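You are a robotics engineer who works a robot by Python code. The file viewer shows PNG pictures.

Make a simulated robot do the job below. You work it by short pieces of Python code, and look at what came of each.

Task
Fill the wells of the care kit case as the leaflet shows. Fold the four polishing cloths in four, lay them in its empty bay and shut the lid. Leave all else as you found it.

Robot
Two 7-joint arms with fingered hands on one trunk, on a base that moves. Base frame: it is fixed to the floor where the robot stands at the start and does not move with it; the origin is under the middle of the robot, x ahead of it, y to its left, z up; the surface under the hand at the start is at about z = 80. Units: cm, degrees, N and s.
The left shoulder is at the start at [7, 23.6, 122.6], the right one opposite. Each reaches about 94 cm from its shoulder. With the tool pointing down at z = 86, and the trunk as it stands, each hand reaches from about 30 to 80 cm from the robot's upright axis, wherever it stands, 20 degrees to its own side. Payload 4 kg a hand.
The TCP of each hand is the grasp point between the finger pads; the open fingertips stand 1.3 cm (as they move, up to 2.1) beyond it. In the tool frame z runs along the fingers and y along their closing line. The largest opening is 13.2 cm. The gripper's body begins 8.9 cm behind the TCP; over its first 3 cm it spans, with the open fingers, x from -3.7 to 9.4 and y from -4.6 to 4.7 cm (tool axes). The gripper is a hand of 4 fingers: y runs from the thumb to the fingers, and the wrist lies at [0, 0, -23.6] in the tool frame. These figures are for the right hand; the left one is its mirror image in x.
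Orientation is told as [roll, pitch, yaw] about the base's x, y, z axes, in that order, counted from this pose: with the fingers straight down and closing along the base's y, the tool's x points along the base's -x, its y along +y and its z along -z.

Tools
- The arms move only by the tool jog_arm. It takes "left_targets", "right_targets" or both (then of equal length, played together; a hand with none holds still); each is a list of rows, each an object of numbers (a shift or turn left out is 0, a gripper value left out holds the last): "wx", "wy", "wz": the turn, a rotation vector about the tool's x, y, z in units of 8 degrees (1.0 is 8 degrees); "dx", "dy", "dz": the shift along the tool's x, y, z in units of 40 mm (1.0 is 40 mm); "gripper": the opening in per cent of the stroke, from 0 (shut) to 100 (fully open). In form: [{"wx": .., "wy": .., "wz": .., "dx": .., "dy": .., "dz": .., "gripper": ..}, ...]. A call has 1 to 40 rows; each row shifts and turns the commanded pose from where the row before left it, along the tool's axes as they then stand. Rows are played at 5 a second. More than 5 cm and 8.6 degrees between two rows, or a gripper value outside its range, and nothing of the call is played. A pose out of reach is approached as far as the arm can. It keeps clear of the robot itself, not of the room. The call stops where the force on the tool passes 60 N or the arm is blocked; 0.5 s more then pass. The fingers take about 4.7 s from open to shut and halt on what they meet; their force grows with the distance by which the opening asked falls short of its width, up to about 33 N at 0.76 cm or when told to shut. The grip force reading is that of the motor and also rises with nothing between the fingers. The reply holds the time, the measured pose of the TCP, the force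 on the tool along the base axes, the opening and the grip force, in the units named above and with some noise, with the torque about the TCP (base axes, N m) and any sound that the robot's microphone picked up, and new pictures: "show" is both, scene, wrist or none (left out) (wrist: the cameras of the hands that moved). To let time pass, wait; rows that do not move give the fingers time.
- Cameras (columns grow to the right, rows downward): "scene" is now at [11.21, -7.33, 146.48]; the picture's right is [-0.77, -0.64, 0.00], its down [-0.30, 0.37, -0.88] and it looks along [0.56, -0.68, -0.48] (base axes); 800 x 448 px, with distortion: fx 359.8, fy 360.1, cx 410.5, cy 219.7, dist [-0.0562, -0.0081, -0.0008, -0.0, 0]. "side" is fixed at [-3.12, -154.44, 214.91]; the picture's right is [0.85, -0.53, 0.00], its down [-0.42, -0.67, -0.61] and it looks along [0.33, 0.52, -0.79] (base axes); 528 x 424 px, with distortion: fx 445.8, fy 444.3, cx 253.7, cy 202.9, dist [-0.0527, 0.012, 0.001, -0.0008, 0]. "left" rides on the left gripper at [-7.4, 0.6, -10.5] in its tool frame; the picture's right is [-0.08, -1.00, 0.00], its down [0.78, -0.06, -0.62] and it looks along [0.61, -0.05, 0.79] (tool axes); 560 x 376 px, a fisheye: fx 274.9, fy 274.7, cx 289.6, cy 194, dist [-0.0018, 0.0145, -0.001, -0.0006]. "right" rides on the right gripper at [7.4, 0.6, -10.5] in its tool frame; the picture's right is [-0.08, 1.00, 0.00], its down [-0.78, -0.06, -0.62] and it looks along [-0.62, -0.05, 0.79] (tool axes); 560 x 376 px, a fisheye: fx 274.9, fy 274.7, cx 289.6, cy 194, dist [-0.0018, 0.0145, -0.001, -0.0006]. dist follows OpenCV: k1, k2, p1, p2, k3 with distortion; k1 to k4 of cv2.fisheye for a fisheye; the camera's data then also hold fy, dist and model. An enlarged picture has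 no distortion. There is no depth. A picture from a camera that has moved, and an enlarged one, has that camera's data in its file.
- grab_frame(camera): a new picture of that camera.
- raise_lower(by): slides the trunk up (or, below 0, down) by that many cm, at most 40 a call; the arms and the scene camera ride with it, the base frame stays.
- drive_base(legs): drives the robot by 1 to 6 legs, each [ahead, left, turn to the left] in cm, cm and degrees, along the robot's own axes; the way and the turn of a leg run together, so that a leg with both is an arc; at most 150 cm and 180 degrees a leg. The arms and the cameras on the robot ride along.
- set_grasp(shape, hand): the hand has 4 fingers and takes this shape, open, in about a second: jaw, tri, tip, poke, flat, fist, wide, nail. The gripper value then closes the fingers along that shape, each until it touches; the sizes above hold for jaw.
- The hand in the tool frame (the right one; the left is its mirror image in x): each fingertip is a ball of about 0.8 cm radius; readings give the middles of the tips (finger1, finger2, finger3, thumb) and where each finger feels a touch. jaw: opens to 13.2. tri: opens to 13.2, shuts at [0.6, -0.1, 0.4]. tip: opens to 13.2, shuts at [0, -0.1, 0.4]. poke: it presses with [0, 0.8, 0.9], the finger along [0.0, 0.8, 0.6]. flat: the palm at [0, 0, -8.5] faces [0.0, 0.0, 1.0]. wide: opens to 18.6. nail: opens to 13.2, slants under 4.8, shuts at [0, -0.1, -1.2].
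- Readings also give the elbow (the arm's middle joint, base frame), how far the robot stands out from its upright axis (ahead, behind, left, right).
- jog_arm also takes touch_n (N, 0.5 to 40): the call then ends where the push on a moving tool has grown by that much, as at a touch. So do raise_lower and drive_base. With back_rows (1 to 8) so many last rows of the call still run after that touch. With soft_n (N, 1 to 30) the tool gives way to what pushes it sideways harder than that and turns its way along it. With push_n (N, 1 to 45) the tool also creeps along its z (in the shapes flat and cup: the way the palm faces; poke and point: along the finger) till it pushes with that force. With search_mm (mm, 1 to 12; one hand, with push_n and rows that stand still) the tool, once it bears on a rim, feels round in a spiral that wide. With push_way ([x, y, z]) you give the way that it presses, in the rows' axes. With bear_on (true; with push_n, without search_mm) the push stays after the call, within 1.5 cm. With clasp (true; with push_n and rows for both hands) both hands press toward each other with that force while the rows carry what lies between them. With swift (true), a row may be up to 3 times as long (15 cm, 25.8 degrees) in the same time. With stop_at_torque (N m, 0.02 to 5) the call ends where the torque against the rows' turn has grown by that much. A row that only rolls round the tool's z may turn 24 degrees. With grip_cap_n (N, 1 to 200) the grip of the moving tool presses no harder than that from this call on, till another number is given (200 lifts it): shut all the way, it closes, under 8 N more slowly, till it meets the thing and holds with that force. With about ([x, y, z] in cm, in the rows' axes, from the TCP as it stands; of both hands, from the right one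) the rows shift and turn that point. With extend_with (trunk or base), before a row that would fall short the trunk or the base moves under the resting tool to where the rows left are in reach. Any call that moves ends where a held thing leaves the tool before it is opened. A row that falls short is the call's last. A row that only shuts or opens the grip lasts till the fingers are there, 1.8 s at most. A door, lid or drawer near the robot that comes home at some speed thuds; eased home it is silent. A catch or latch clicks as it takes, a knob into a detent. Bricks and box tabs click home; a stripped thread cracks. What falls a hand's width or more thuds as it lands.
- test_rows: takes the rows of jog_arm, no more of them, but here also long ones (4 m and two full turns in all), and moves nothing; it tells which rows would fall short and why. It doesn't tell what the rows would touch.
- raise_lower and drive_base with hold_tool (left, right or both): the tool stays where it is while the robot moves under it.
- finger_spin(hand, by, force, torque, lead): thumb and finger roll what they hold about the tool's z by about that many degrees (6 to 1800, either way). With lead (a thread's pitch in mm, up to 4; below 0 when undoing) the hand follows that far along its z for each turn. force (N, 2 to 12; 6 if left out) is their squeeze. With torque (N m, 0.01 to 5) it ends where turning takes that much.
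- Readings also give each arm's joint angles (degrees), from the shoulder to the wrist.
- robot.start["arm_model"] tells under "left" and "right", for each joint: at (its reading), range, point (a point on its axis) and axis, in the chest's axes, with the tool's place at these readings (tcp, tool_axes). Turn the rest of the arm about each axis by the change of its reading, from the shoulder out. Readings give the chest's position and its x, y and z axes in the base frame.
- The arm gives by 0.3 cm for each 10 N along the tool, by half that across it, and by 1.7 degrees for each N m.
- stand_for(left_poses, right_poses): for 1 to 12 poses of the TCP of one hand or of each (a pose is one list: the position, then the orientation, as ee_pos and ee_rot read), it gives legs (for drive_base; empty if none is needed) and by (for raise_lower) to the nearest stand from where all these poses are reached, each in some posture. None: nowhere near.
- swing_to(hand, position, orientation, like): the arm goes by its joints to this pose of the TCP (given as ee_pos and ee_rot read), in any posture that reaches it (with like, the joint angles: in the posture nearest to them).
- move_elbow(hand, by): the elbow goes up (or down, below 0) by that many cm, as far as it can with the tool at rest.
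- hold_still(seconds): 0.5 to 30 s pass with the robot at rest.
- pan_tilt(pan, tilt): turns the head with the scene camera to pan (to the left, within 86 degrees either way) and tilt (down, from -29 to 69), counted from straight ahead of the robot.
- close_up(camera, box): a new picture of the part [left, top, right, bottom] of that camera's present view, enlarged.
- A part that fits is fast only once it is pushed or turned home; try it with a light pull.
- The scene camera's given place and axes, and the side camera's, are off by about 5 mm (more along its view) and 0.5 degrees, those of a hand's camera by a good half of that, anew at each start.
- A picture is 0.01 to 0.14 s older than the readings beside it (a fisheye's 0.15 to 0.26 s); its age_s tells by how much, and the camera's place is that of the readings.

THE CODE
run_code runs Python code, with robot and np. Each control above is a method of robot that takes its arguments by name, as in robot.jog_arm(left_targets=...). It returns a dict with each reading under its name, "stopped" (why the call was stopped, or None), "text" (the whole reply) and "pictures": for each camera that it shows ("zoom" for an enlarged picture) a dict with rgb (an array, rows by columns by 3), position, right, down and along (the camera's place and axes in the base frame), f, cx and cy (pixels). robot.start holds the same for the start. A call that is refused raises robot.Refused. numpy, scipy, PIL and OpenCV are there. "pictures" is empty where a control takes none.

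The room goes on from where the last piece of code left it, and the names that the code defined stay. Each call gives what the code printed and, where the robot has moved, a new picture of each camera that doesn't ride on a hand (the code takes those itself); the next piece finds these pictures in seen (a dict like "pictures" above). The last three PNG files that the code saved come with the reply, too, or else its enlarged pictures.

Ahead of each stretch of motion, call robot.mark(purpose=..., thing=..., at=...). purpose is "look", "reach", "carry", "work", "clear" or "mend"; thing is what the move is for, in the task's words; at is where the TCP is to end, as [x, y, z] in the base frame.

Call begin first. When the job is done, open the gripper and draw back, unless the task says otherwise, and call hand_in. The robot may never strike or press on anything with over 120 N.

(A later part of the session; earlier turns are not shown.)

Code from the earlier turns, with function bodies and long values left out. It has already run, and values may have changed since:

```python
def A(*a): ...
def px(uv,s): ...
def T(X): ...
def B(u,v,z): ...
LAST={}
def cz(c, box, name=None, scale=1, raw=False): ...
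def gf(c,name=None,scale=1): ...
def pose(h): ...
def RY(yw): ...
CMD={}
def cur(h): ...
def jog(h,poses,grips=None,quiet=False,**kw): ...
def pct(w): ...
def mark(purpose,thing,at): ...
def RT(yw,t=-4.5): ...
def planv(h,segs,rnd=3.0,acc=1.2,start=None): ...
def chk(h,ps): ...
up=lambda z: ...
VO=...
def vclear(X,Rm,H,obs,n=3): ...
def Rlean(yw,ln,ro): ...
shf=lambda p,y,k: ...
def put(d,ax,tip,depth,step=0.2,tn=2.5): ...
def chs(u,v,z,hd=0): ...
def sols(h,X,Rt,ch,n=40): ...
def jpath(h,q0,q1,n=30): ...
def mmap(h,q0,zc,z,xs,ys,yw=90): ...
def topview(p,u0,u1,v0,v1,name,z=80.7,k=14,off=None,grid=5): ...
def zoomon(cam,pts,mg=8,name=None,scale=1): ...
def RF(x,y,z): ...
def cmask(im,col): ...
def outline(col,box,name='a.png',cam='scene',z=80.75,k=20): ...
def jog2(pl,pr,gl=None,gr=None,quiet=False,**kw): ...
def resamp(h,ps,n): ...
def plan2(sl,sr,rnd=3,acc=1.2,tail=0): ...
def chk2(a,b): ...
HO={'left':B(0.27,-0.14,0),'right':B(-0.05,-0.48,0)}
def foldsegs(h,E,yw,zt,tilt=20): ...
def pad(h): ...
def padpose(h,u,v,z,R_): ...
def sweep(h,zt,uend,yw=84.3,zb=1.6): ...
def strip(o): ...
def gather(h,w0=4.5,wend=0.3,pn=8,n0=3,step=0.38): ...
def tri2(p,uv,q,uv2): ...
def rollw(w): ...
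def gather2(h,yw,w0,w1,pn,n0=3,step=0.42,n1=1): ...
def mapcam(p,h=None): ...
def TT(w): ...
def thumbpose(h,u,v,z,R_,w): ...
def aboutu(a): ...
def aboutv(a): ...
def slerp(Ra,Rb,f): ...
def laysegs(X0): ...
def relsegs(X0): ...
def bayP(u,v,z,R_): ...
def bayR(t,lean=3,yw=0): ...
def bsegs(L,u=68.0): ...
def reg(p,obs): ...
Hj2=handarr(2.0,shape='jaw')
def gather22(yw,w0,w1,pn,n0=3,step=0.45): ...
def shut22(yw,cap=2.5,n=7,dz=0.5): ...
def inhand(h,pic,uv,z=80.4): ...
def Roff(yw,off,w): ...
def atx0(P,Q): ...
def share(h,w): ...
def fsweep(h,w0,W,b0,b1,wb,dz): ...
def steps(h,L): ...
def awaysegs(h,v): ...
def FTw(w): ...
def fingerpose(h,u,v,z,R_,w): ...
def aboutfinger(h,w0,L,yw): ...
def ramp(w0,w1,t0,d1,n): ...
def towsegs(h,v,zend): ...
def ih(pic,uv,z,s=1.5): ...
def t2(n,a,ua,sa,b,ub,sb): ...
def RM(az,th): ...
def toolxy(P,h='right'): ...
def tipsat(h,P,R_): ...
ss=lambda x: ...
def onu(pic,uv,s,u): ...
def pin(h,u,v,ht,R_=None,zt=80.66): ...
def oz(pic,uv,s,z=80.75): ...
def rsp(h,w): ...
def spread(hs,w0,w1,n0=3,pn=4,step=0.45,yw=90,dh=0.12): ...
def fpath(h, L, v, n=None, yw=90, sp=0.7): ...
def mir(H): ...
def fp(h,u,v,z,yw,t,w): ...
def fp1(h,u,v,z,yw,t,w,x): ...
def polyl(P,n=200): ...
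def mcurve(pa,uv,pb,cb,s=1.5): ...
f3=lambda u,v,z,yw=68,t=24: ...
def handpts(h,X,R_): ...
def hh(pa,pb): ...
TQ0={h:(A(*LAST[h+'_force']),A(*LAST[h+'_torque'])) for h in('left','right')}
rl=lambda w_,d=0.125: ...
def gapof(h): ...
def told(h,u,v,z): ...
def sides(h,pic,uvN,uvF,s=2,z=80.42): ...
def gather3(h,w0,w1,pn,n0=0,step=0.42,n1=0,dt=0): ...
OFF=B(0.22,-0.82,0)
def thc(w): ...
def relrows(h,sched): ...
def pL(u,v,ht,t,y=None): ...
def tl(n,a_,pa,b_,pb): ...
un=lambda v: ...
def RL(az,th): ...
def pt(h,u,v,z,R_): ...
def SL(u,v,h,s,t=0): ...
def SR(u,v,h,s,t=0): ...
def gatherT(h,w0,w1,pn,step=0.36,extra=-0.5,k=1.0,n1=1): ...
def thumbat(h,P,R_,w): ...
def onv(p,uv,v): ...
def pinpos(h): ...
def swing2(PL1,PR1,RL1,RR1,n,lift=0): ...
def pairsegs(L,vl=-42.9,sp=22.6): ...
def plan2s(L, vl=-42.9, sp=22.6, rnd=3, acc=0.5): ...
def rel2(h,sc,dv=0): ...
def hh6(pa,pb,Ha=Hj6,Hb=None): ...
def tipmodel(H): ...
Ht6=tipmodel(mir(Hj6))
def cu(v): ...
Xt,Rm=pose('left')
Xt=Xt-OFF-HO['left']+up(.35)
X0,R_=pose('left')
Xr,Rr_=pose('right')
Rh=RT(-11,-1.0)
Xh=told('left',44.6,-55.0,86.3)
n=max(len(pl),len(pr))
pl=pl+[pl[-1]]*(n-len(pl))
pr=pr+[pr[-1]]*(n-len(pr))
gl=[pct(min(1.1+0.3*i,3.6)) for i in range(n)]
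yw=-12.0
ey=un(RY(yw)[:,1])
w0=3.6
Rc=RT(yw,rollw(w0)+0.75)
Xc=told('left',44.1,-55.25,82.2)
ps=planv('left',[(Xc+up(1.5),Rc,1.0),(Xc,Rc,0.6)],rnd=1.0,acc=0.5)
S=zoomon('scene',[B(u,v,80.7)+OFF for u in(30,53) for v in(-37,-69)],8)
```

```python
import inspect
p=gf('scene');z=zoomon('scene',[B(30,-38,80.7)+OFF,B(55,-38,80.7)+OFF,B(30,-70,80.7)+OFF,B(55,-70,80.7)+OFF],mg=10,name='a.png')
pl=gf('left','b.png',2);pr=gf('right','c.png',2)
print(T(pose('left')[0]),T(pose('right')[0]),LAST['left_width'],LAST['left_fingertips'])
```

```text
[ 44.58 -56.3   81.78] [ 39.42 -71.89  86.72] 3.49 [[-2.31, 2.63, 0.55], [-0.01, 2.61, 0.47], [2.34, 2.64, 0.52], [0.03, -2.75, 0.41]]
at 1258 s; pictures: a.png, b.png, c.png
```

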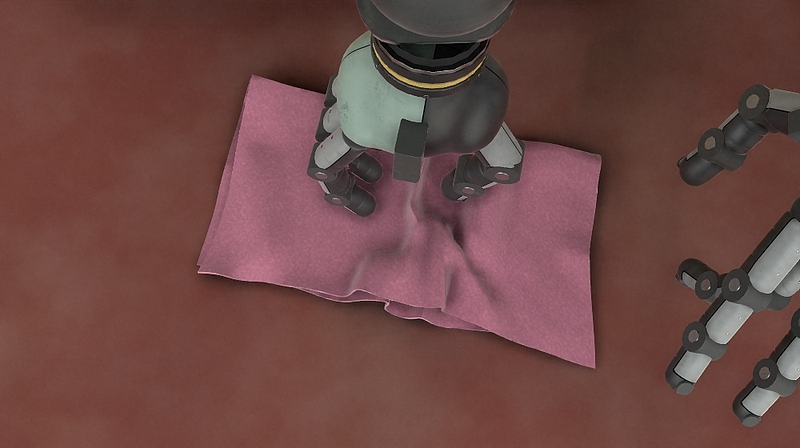

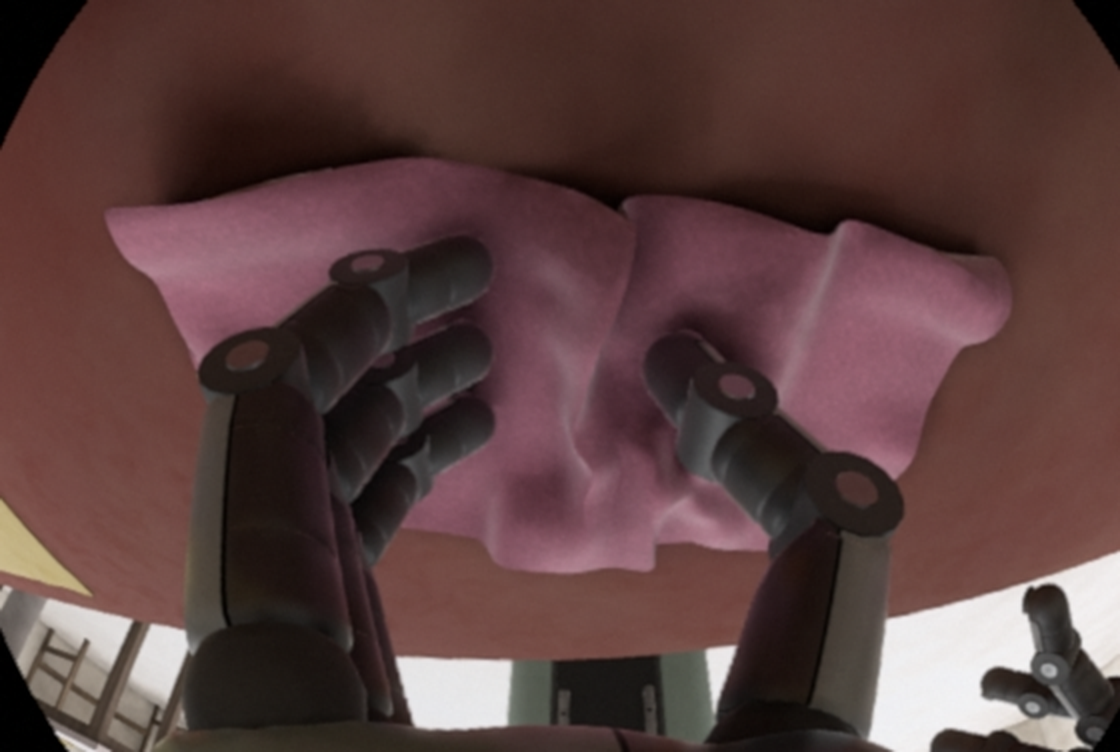

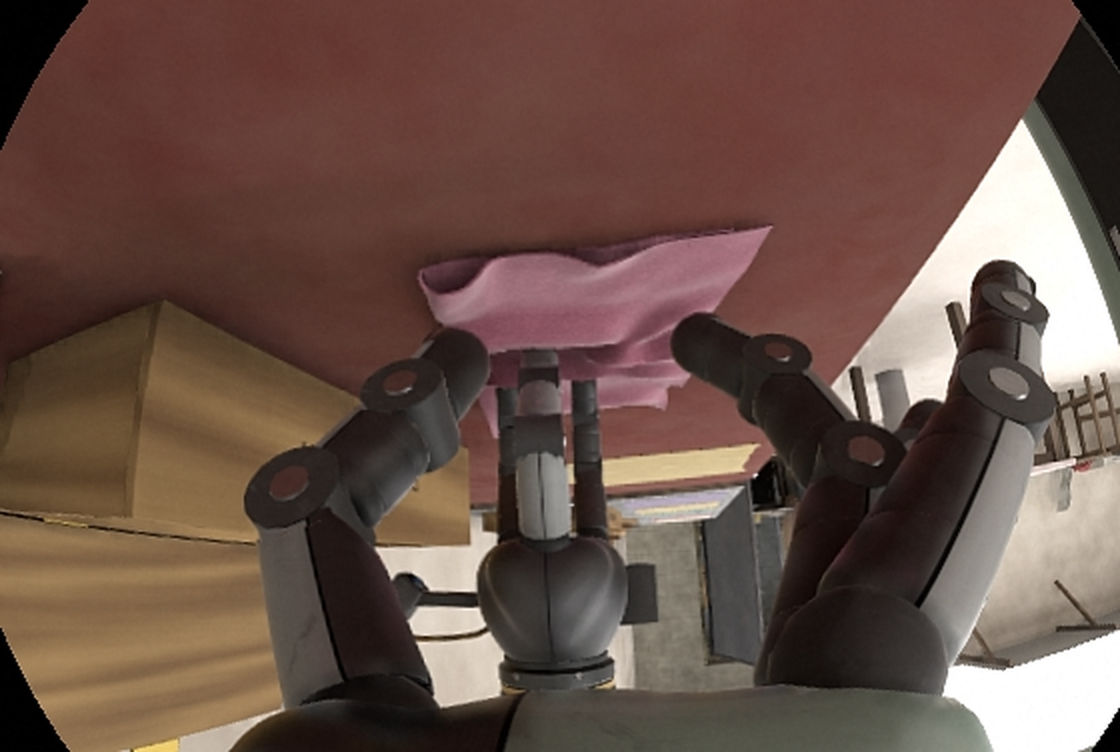

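```python
mark('work','pink polishing cloth',pose('left')[0])
r=gather3('left',3.5,0.6,8,step=0.33,n1=1)
print(gapof('left'),T(pose('left')[0]))
z=zoomon('scene',[B(30,-38,80.7)+OFF,B(55,-38,80.7)+OFF,B(30,-70,80.7)+OFF,B(55,-70,80.7)+OFF],mg=10,name='a.png')
pl=gf('left','b.png',2);pr=gf('right','c.png',2)
```

```text
t=1260.8 stopped=None
 left T=[ 44.58 -56.35  81.65] rot=[  2.5    0.2  -12.27] F=[ 0.28 -0.54  7.3 ] w=0.58 gf=7.3 q=[  85   -5 -124   82  -58   -1 -104]
 left joints allow a turn about the tool's z of: [80.0, -290.0]
[[-2.32, 0.44, 0.3], [-0.05, 1.19, 0.44], [2.27, 0.63, 0.34], [0.03, -0.64, 0.13]]
0.26 [ 44.58 -56.35  81.65]
at 1261 s; pictures: scene, side, a.png, b.png, c.png
```

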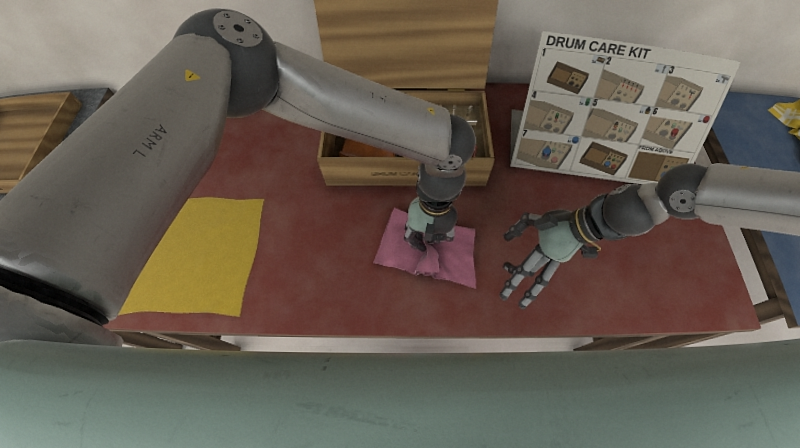

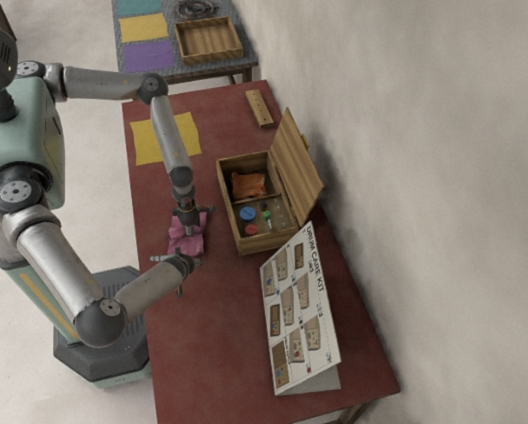

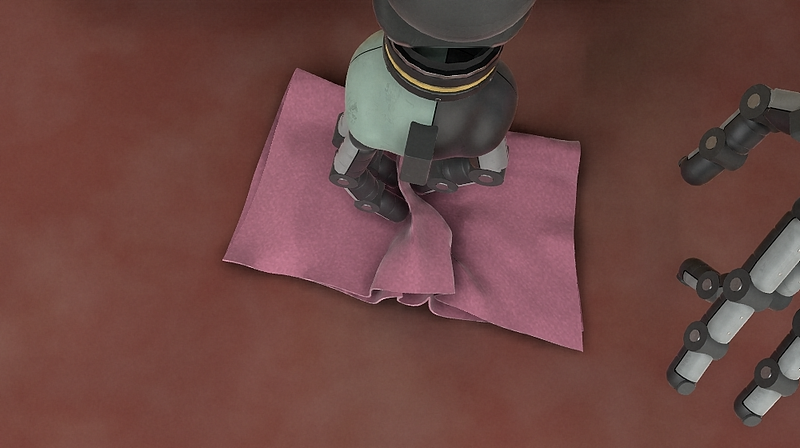

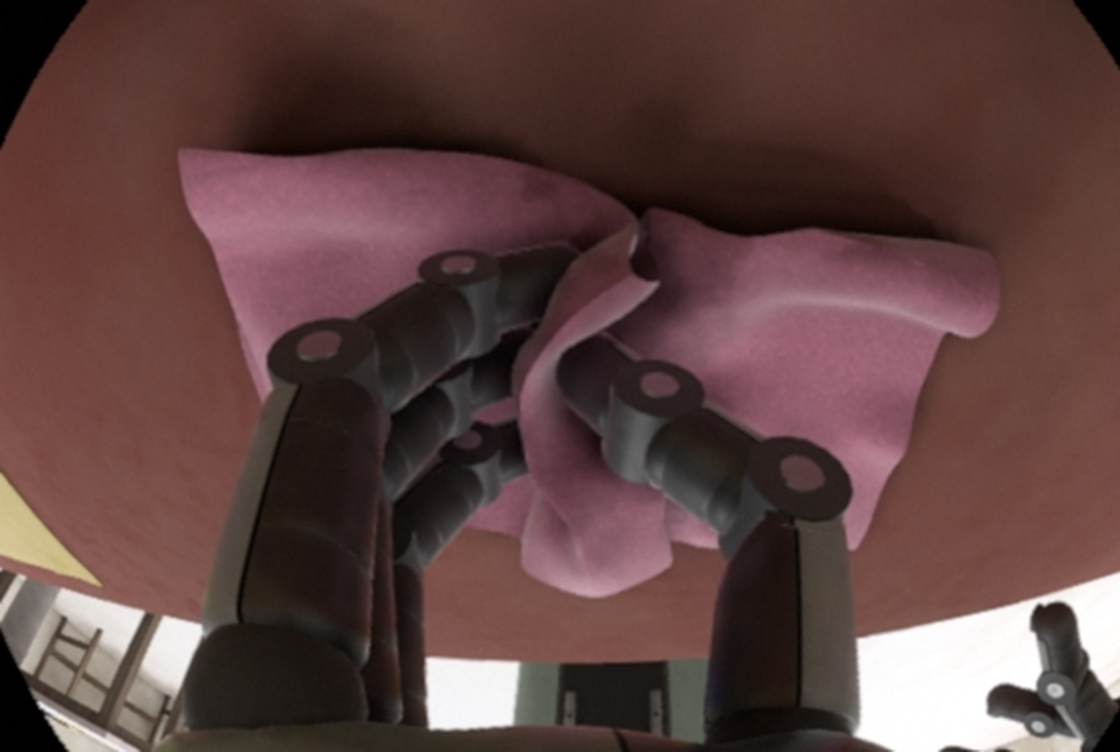

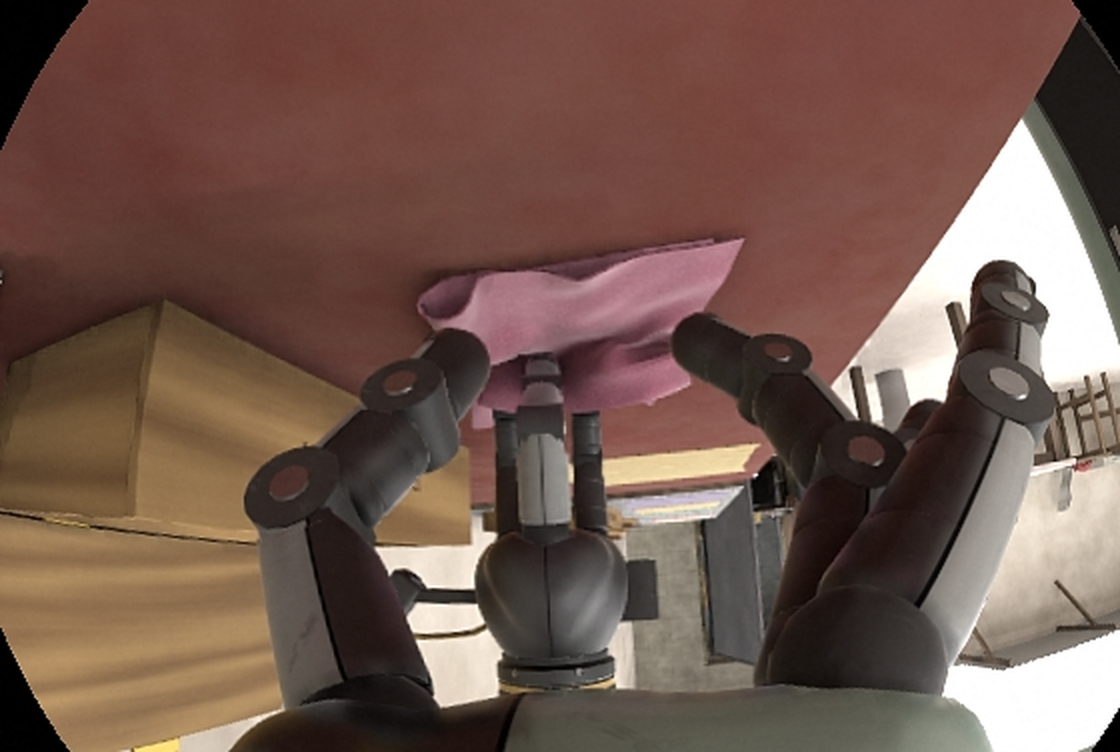

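```python
X,Rm=pose('left');CMD.pop('left',None)
mark('work','pink polishing cloth',X+up(5.5))
hs=[0.2,0.4,0.6,0.9,1.3,1.8,2.4,3.1,3.9,4.7,5.3,5.5]
ps=[(X+up(a),Rm) for a in hs]
r=jog('left',ps,[0]+[None]*(len(hs)-1),grip_cap_n=4.5)
print(gapof('left'),LAST['left_fingertips'],LAST.get('left_touch'))
z=zoomon('scene',[B(30,-38,80.7)+OFF,B(55,-38,80.7)+OFF,B(30,-70,80.7)+OFF,B(55,-70,80.7)+OFF],mg=10,name='a.png')
pl=gf('left','b.png',2);pr=gf('right','c.png',2)
```

```text
t=1263.6 stopped=None
 left T=[ 44.54 -56.26  86.93] rot=[  2.5    0.3  -12.37] F=[-0.73 -0.02  0.6 ] w=0.35 gf=4.7 q=[  90   -3 -120   89  -62    1 -101]
 left joints allow a turn about the tool's z of: [90.0, -280.0]
0.32 [[-2.28, 0.77, 0.38], [-0.07, 1.16, 0.48], [2.32, 0.71, 0.38], [0.02, -0.73, 0.16]] [None, [0.02, 1.51, 1.35], None, None]
at 1264 s; pictures: scene, side, a.png, b.png, c.png
```

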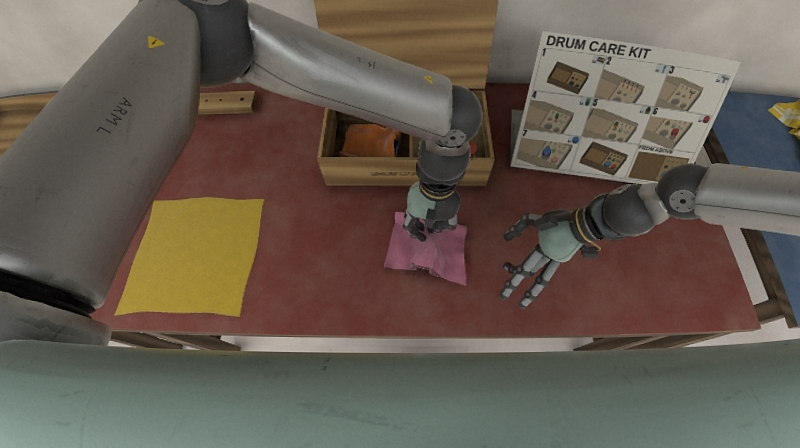

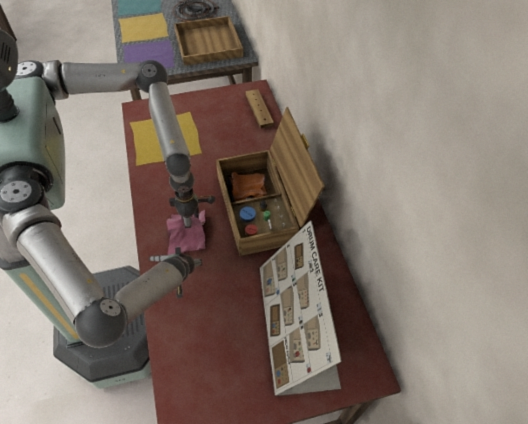

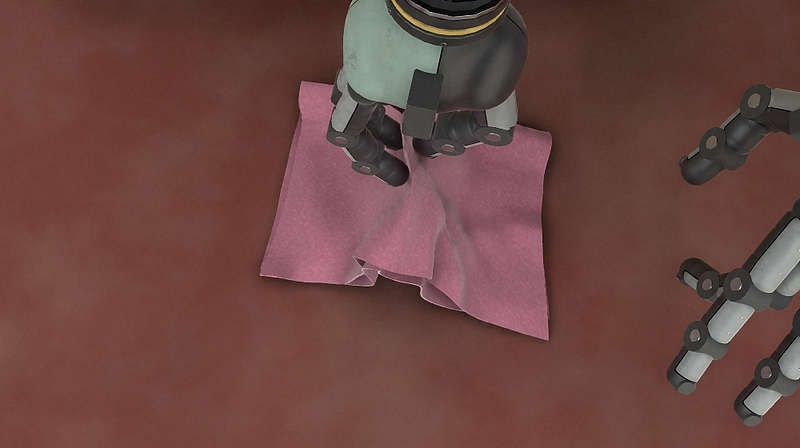

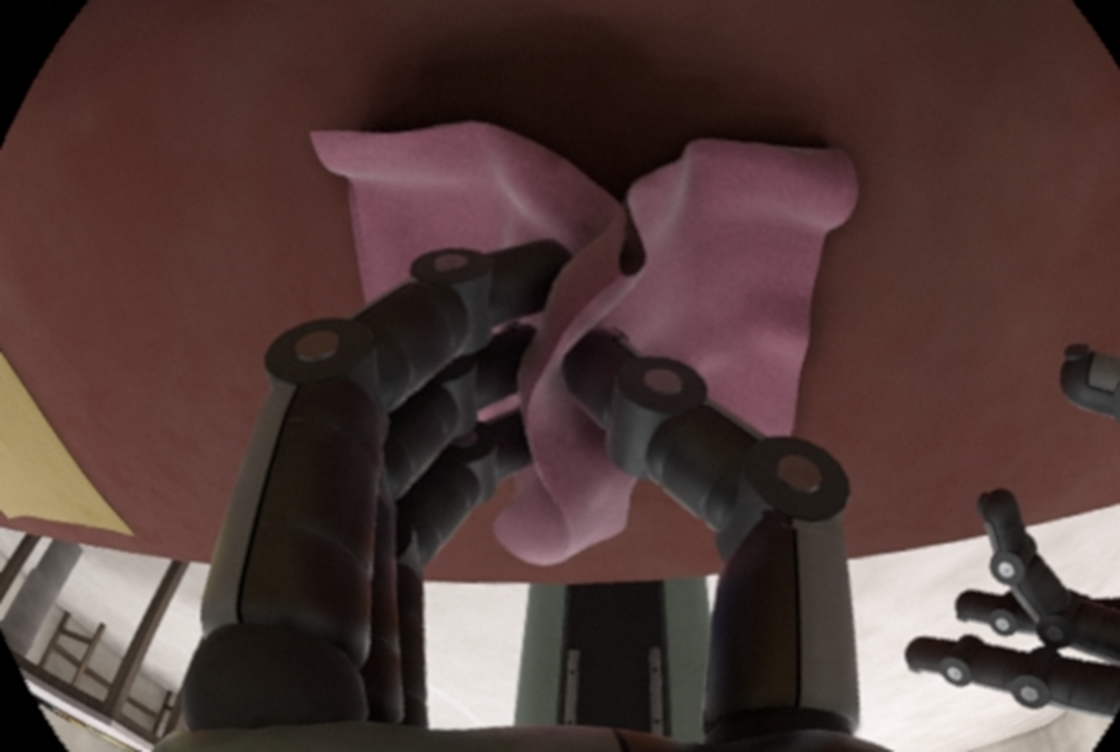

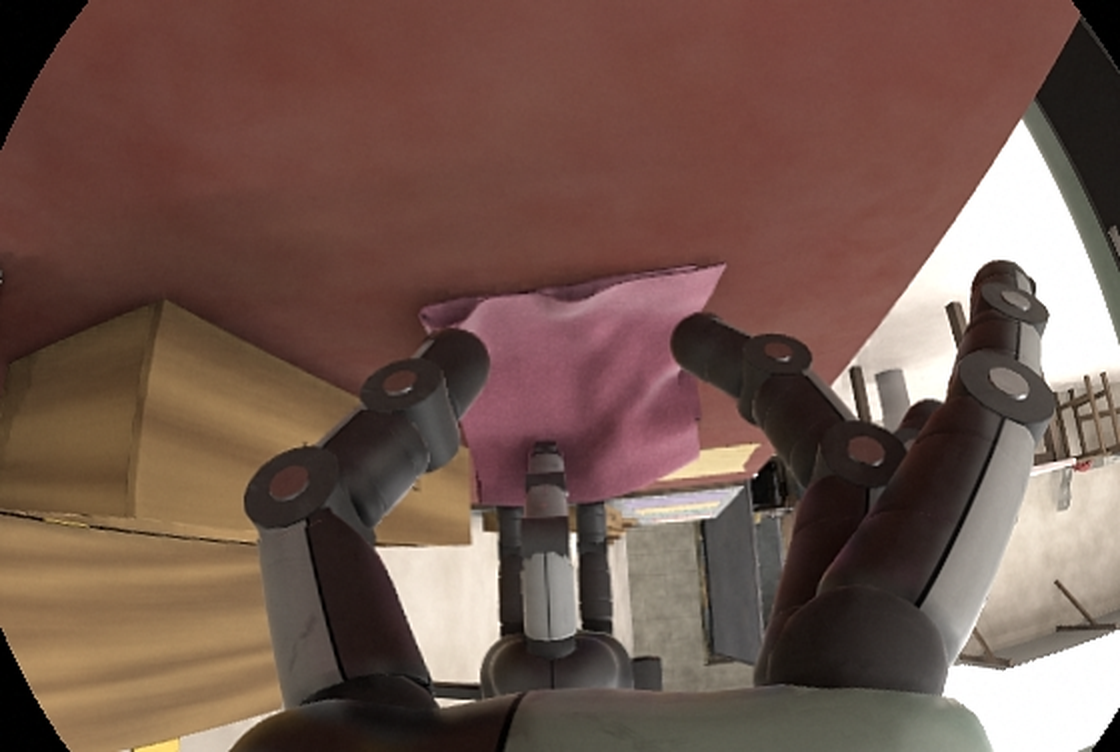

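```python
X,Rm=cur('left')
Xn=X+up(10.3)
mark('work','pink polishing cloth',Xn)
ps=planv('left',[(Xn,Rm,1.0)],acc=0.4)
r=jog('left',ps)
print(gapof('left'),LAST['left_fingertips'],LAST.get('left_touch'))
z=zoomon('scene',[B(30,-42,80.7)+OFF,B(55,-42,98)+OFF,B(30,-70,80.7)+OFF,B(55,-70,98)+OFF],mg=10,name='a.png')
pl=gf('left','b.png',2);pr=gf('right','c.png',2)
```

```text
t=1266.5 stopped=None
 left T=[ 44.56 -56.32  97.2 ] rot=[  2.5    0.3  -12.37] F=[-0.79  0.17  0.3 ] w=0.35 gf=4.6 q=[ 101    1 -112   97  -70    8  -97]
 left joints allow a turn about the tool's z of: [90.0, -270.0]
0.21 [[-2.28, 0.77, 0.38], [0.0, 1.05, 0.49], [2.32, 0.71, 0.38], [0.02, -0.73, 0.16]] [None, [0.02, 1.51, 1.35], None, None]
at 1267 s; pictures: scene, side, a.png, b.png, c.png
```

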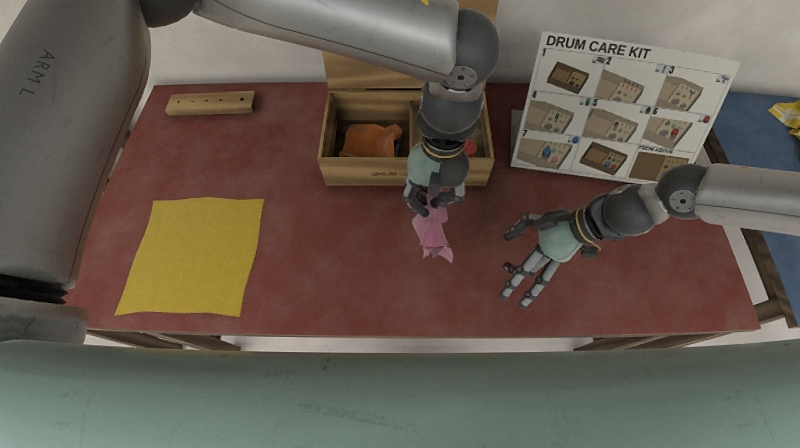

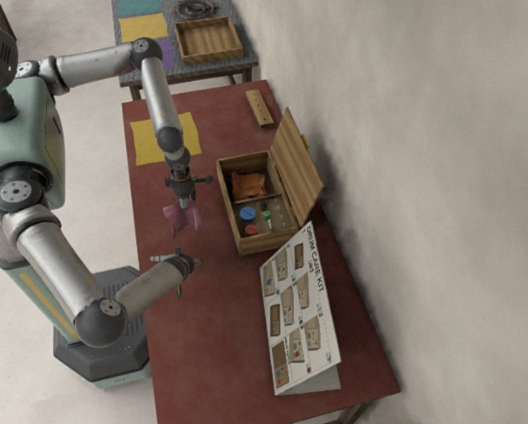

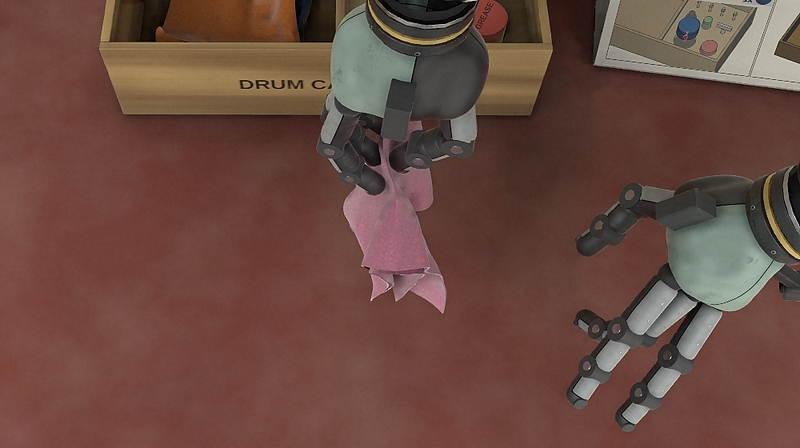

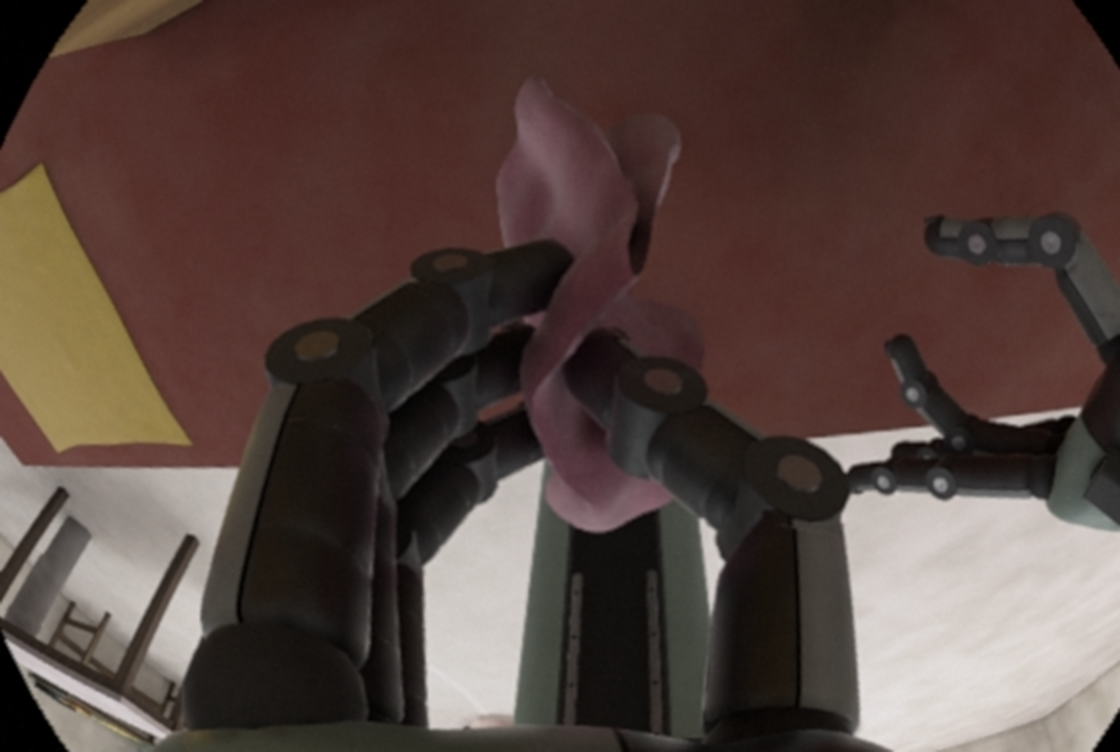

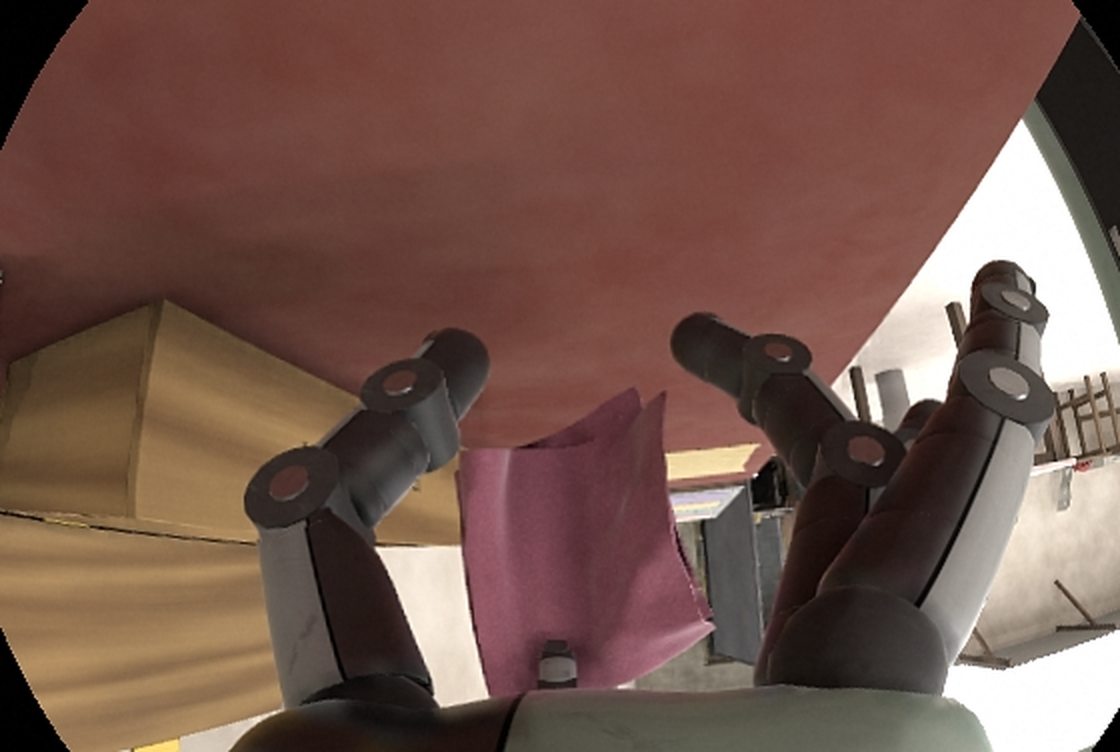

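```python
z1=cz('right',[205,175,385,365],'a.png')
z2=cz('scene',[400,190,470,275],'b.png')
z3=cz('side',[150,180,220,250],'c.png')
print(LAST['left_fingertips'])
```

```text
[[-2.28, 0.77, 0.38], [0.0, 1.05, 0.49], [2.32, 0.71, 0.38], [0.02, -0.73, 0.16]]
at 1267 s; pictures: a.png, b.png, c.png
```

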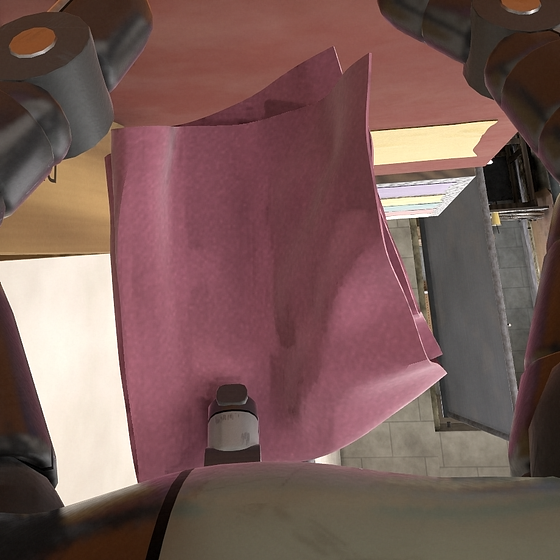

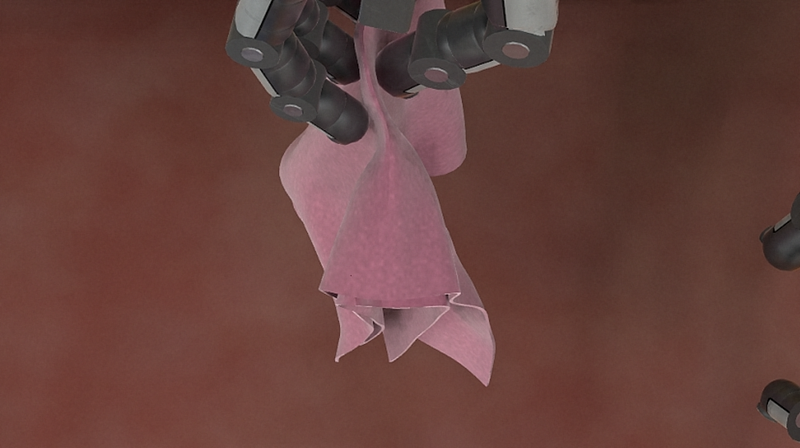

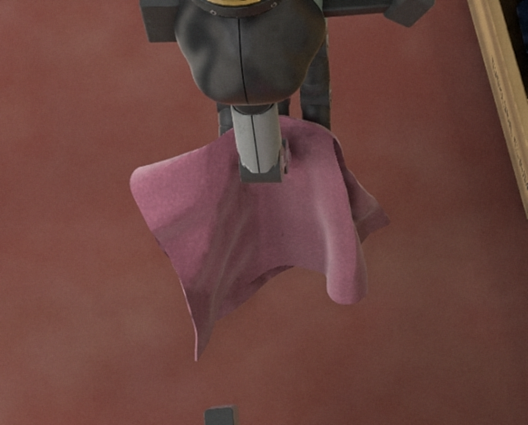

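```python
Xt,Rm=pose('left')
print('TCP true',T(Xt-HO['left']-OFF))
for n,a,ua,b,ub in [('right near (scene/side)',z2,(489,385),z3,(197,360)),('right near (scene/right)',z2,(489,385),z1,(369,52)),('left near outer (scene/right)',z2,(336,361),z1,(334,47)),('mid corner',z2,(390,361),z1,(334,47)),('ridge end',z2,(390,303),z1,(446,373)),('right fold',z3,(355,300),z1,(113,128)),('right fold s',z2,(455,170),z1,(113,128))]:
    P,e=tri2(a,px(ua,1),b,px(ub,1));print(n,T(P-OFF),round(e,2))
print(OFF)
z4=cz('left',[220,20,380,280],'a.png',1)
```

```text
TCP true [ 44.07 -55.36  97.2 ]
right near (scene/side) [ 37.3  -59.59  85.25] 0.5
right near (scene/right) [ 37.65 -59.7   84.34] 0.14
left near outer (scene/right) [ 39.45 -53.96  82.32] 0.27
mid corner [ 39.21 -56.06  82.92] 0.18
ridge end [ 36.16 -55.27  95.6 ] 0.01
right fold [ 47.18 -57.96  86.05] 0.9
right fold s [ 46.4  -58.74  85.29] 1.44
[-0.04 -0.85  0.  ]
at 1267 s; pictures: a.png
```

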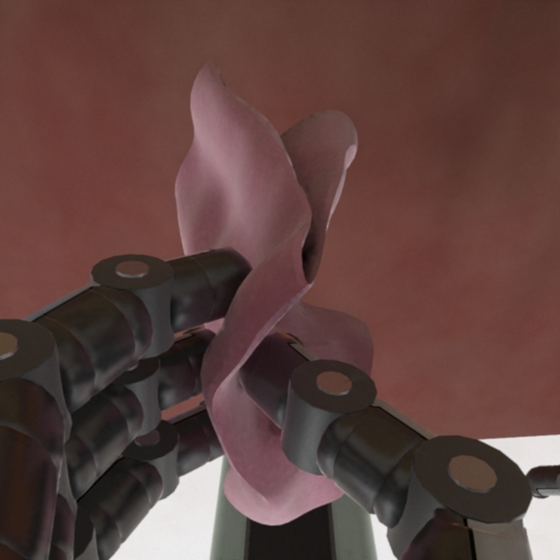

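```python
zb=zoomon('scene',[B(58,-30,90.5)+OFF,B(80,-30,90.5)+OFF,B(58,-53,81)+OFF,B(80,-53,90.5)+OFF],mg=6,name='a.png')
zs=zoomon('side',[B(58,-30,90.5)+OFF,B(80,-30,90.5)+OFF,B(58,-53,81)+OFF,B(80,-53,90.5)+OFF],mg=4,name='b.png',scale=2)
print(VO.keys())
for uu in (69.5,70.5,71):
  for L in [(-25.5,99.5,0,0),(-36,98.5,0,1),(-39.6,93.5,0,2),(-41.5,88.3,0,3),(-44.6,86.3,0,3),(-45.9,86.3,18,3),(-46.7,88,20,3),(-46.6,91,16,3),(-44,97,5,3)]:
    (X,R_,s),=bsegs([L+(1,)],u=uu);print(uu,L,vclear(X-OFF-HO['left']+up(.35),R_,Hj2,VO,2))
```

```text
dict_keys(['plate', 'div', 'front', 'back', 'right', 'left', 'lid', 'wax', 'key', 'bottle', 'rods'])
69.5 (-25.5, 99.5, 0, 0) [(7.38, 'cam', 'lid'), (8.75, 'tnail', 'left')]
69.5 (-36, 98.5, 0, 1) [(5.85, 'cam', 'lid'), (7.2, 'sidenail', 'left')]
69.5 (-39.6, 93.5, 0, 2) [(4.47, 'cam', 'lid'), (5.19, 'sideDIP', 'left')]
69.5 (-41.5, 88.3, 0, 3) [(3.04, 'cam', 'lid'), (4.36, 'sidel2', 'left')]
69.5 (-44.6, 86.3, 0, 3) [(2.19, 'tl2', 'div'), (2.5, 'cam', 'lid')]
69.5 (-45.9, 86.3, 18, 3) [(2.28, 'tDIP', 'div'), (2.43, 'cam', 'lid')]
69.5 (-46.7, 88, 20, 3) [(1.7, 'tnail', 'div'), (2.84, 'cam', 'lid')]
69.5 (-46.6, 91, 16, 3) [(3.37, 'tnail', 'div'), (3.75, 'cam', 'lid')]
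69.5 (-44, 97, 5, 3) [(5.48, 'cam', 'lid'), (8.89, 'sidetip', 'back')]
70.5 (-25.5, 99.5, 0, 0) [(6.59, 'cam', 'lid'), (8.75, 'tnail', 'left')]
70.5 (-36, 98.5, 0, 1) [(4.89, 'cam', 'lid'), (7.2, 'sidenail', 'left')]
70.5 (-39.6, 93.5, 0, 2) [(3.51, 'cam', 'lid'), (5.19, 'sideDIP', 'left')]
70.5 (-41.5, 88.3, 0, 3) [(2.08, 'cam', 'lid'), (4.36, 'sidel2', 'left')]
70.5 (-44.6, 86.3, 0, 3) [(1.54, 'cam', 'lid'), (2.19, 'tl2', 'div')]
70.5 (-45.9, 86.3, 18, 3) [(1.47, 'cam', 'lid'), (2.28, 'tDIP', 'div')]
70.5 (-46.7, 88, 20, 3) [(1.7, 'tnail', 'div'), (1.87, 'cam', 'lid')]
70.5 (-46.6, 91, 16, 3) [(2.79, 'cam', 'lid'), (3.37, 'tnail', 'div')]
70.5 (-44, 97, 5, 3) [(4.52, 'cam', 'lid'), (8.17, 'sidetip', 'back')]
71 (-25.5, 99.5, 0, 0) [(6.21, 'cam', 'lid'), (8.75, 'tnail', 'left')]
71 (-36, 98.5, 0, 1) [(4.41, 'cam', 'lid'), (7.2, 'sidenail', 'left')]
71 (-39.6, 93.5, 0, 2) [(3.03, 'cam', 'lid'), (5.19, 'sideDIP', 'left')]
71 (-41.5, 88.3, 0, 3) [(1.6, 'cam', 'lid'), (4.36, 'sidel2', 'left')]
71 (-44.6, 86.3, 0, 3) [(1.06, 'cam', 'lid'), (2.19, 'tl2', 'div')]
71 (-45.9, 86.3, 18, 3) [(0.98, 'cam', 'lid'), (2.28, 'tDIP', 'div')]
71 (-46.7, 88, 20, 3) [(1.39, 'cam', 'lid'), (1.7, 'tnail', 'div')]
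71 (-46.6, 91, 16, 3) [(2.31, 'cam', 'lid'), (3.37, 'tnail', 'div')]
71 (-44, 97, 5, 3) [(4.04, 'cam', 'lid'), (7.83, 'sidetip', 'back')]
at 1267 s; pictures: a.png, b.png
```

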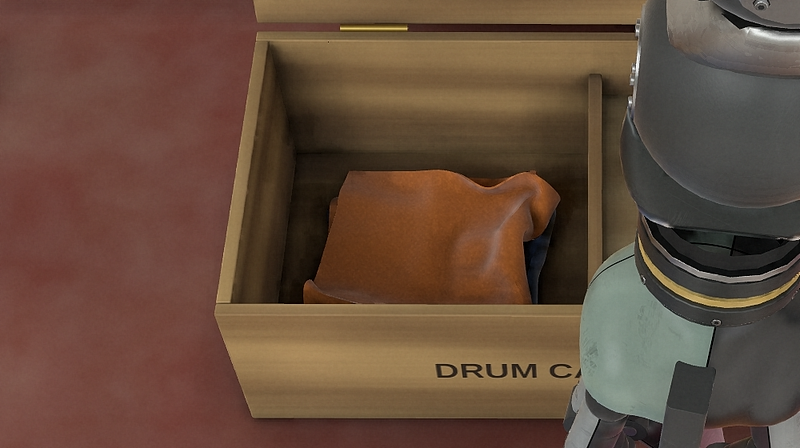

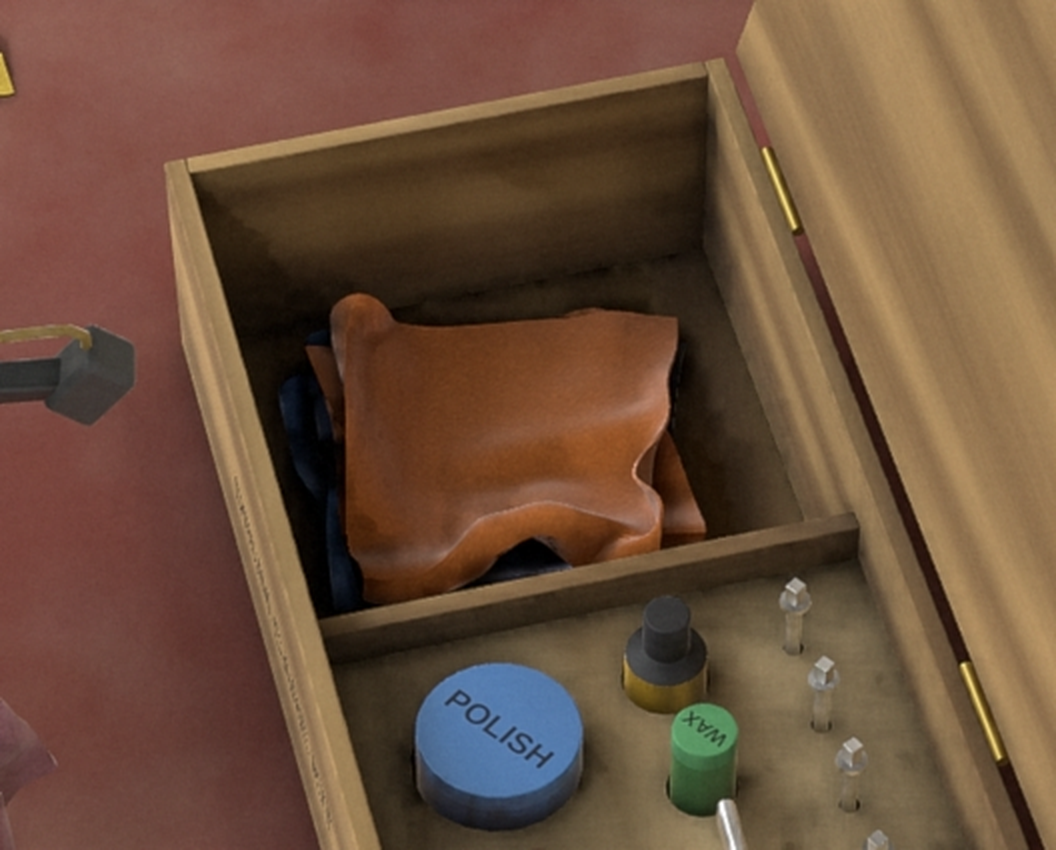

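```python
uu=70.3
segs=[(told('left',44.5,-34,99),bayR(0,1,-5),2.0),(told('left',54,-24.5,99.2),bayR(0,2,0),2.0)]+bsegs([(-24.5,99.2,0,0,2.0),(-36,98.3,0,1,1.4),(-39.8,93.2,0,2,1.3),(-41.8,88.2,0,3,1.2),(-44.8,86.1,2,3,0.9)],u=uu)
ps=planv('left',segs,rnd=2.5,acc=0.5);print(len(ps))
# split: up to the pose left of the case, and the rest
print(min(vclear(X-OFF-HO['left']+up(.35),R_,Hj2,VO,1)[0] for X,R_ in ps))
segsA=segs[:3];psA=planv('left',segsA,rnd=5,acc=0.5);psB=planv('left',segs[3:],rnd=2.5,acc=0.6,start=psA[-1]);print(len(psA),len(psB),chk('left',psA))
mark('carry','pink polishing cloth',psB[-1][0])
r=jog('left',psA)
print(gapof('left'))
Xt,Rm=pose('left')
z2=zoomon('scene',[Xt+B(-12,10,-16),Xt+B(8,-10,4),Xt+B(8,10,4),Xt+B(-12,-10,-16)],mg=4,name='a.png')
z3=zoomon('side',[Xt+B(-12,10,-16),Xt+B(8,-10,4),Xt+B(8,10,4),Xt+B(-12,-10,-16)],mg=4,name='b.png')
pl=gf('left','c.png',2)
```

```text
50
(1.71, 'cam', 'lid')
30 24 True
t=1273.8 stopped=None
 left T=[ 70.61 -25.31  99.12] rot=[-0.2  -3.    0.13] F=[-0.95  0.01  0.3 ] w=0.35 gf=4.2 q=[  99   18 -128   47  -65   28 -145]
 left joints allow a turn about the tool's z of: [40.0, -330.0]
0.21
at 1274 s; pictures: scene, side, a.png, b.png, c.png
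```

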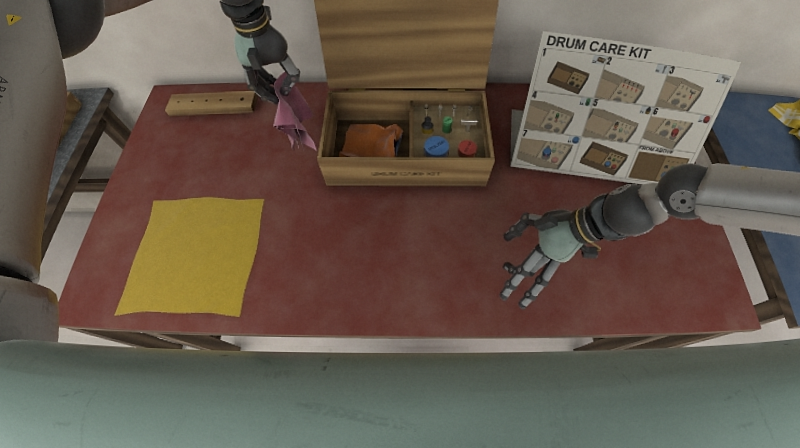

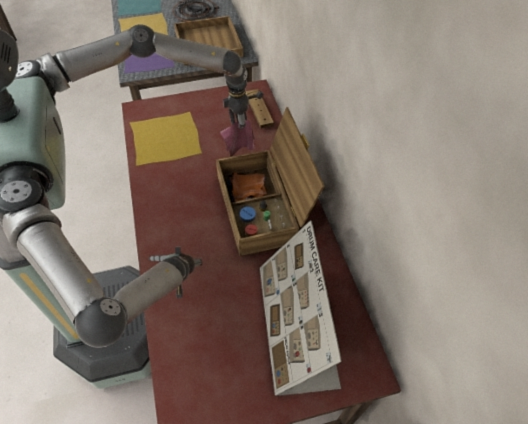

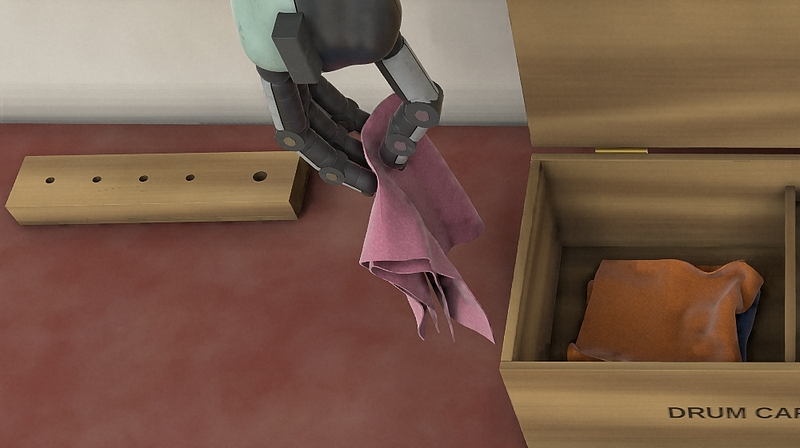

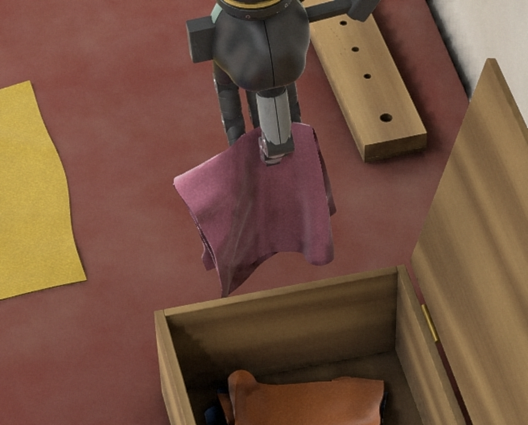

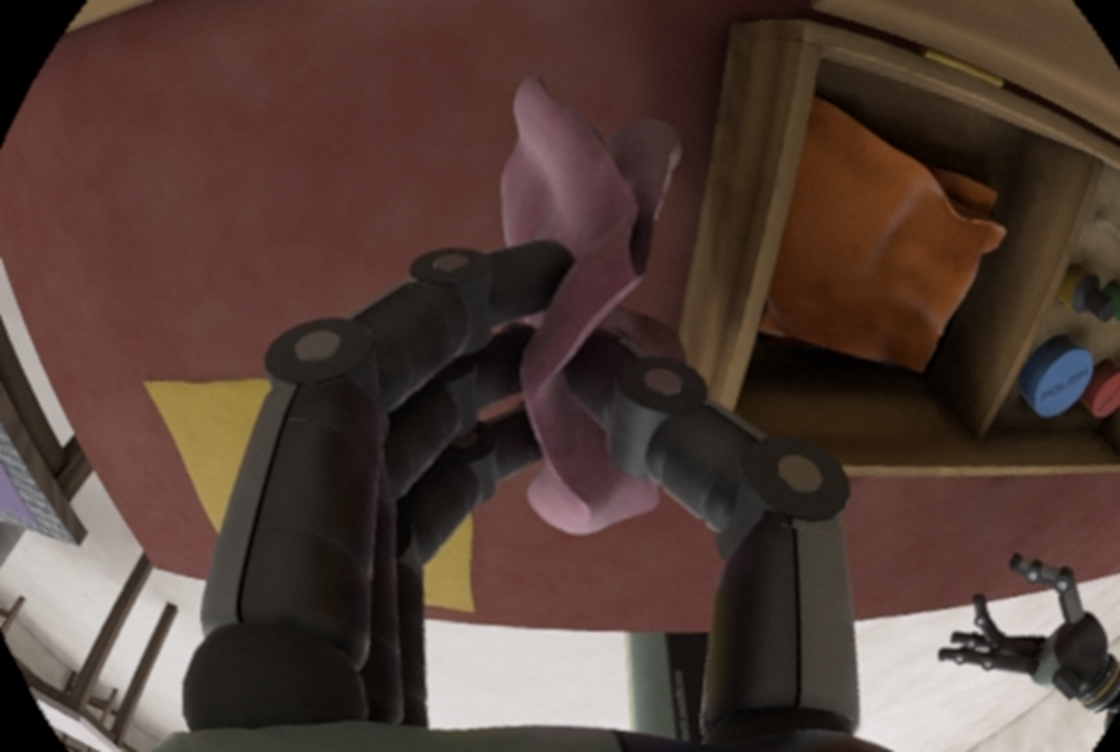

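```python
print(chk('left',psB))
r=jog('left',psB)
print(gapof('left'))
def baylook():
    global zb,zs
    zb=zoomon('scene',[B(58,-28,92)+OFF,B(80,-28,92)+OFF,B(58,-53,84)+OFF,B(80,-53,92)+OFF],mg=6,name='a.png')
    zs=zoomon('side',[B(58,-28,90.5)+OFF,B(80,-28,90.5)+OFF,B(58,-53,81)+OFF,B(80,-53,90.5)+OFF],mg=4,name='b.png',scale=2)
baylook();pl=gf('left','c.png',2)
```

```text
24 rows: left hand would fall short: row 23 (row 23: joint 3 at its end (1 is at the shoulder); short by 0.9 cm and 0.0 degrees; another posture of the arm reaches the last pose; with extend_with the robot looks for a place from which the rows are in reach)
False
t=1279.3 stopped=None
 left T=[ 70.62 -44.55  86.77] rot=[-1.8  -3.2   3.23] F=[-0.72  0.29  0.5 ] w=0.35 gf=4.7 q=[  82  -11 -146   22  -49   42 -122]
 left hand out of reach, approached as far as the arm can: row 23 (row 23: joint 3 at its end (1 is at the shoulder); short by 0.9 cm and 0.0 degrees)
 left joints allow a turn about the tool's z of: [50.0, -300.0]
0.21
at 1279 s; pictures: scene, side, a.png, b.png, c.png
```

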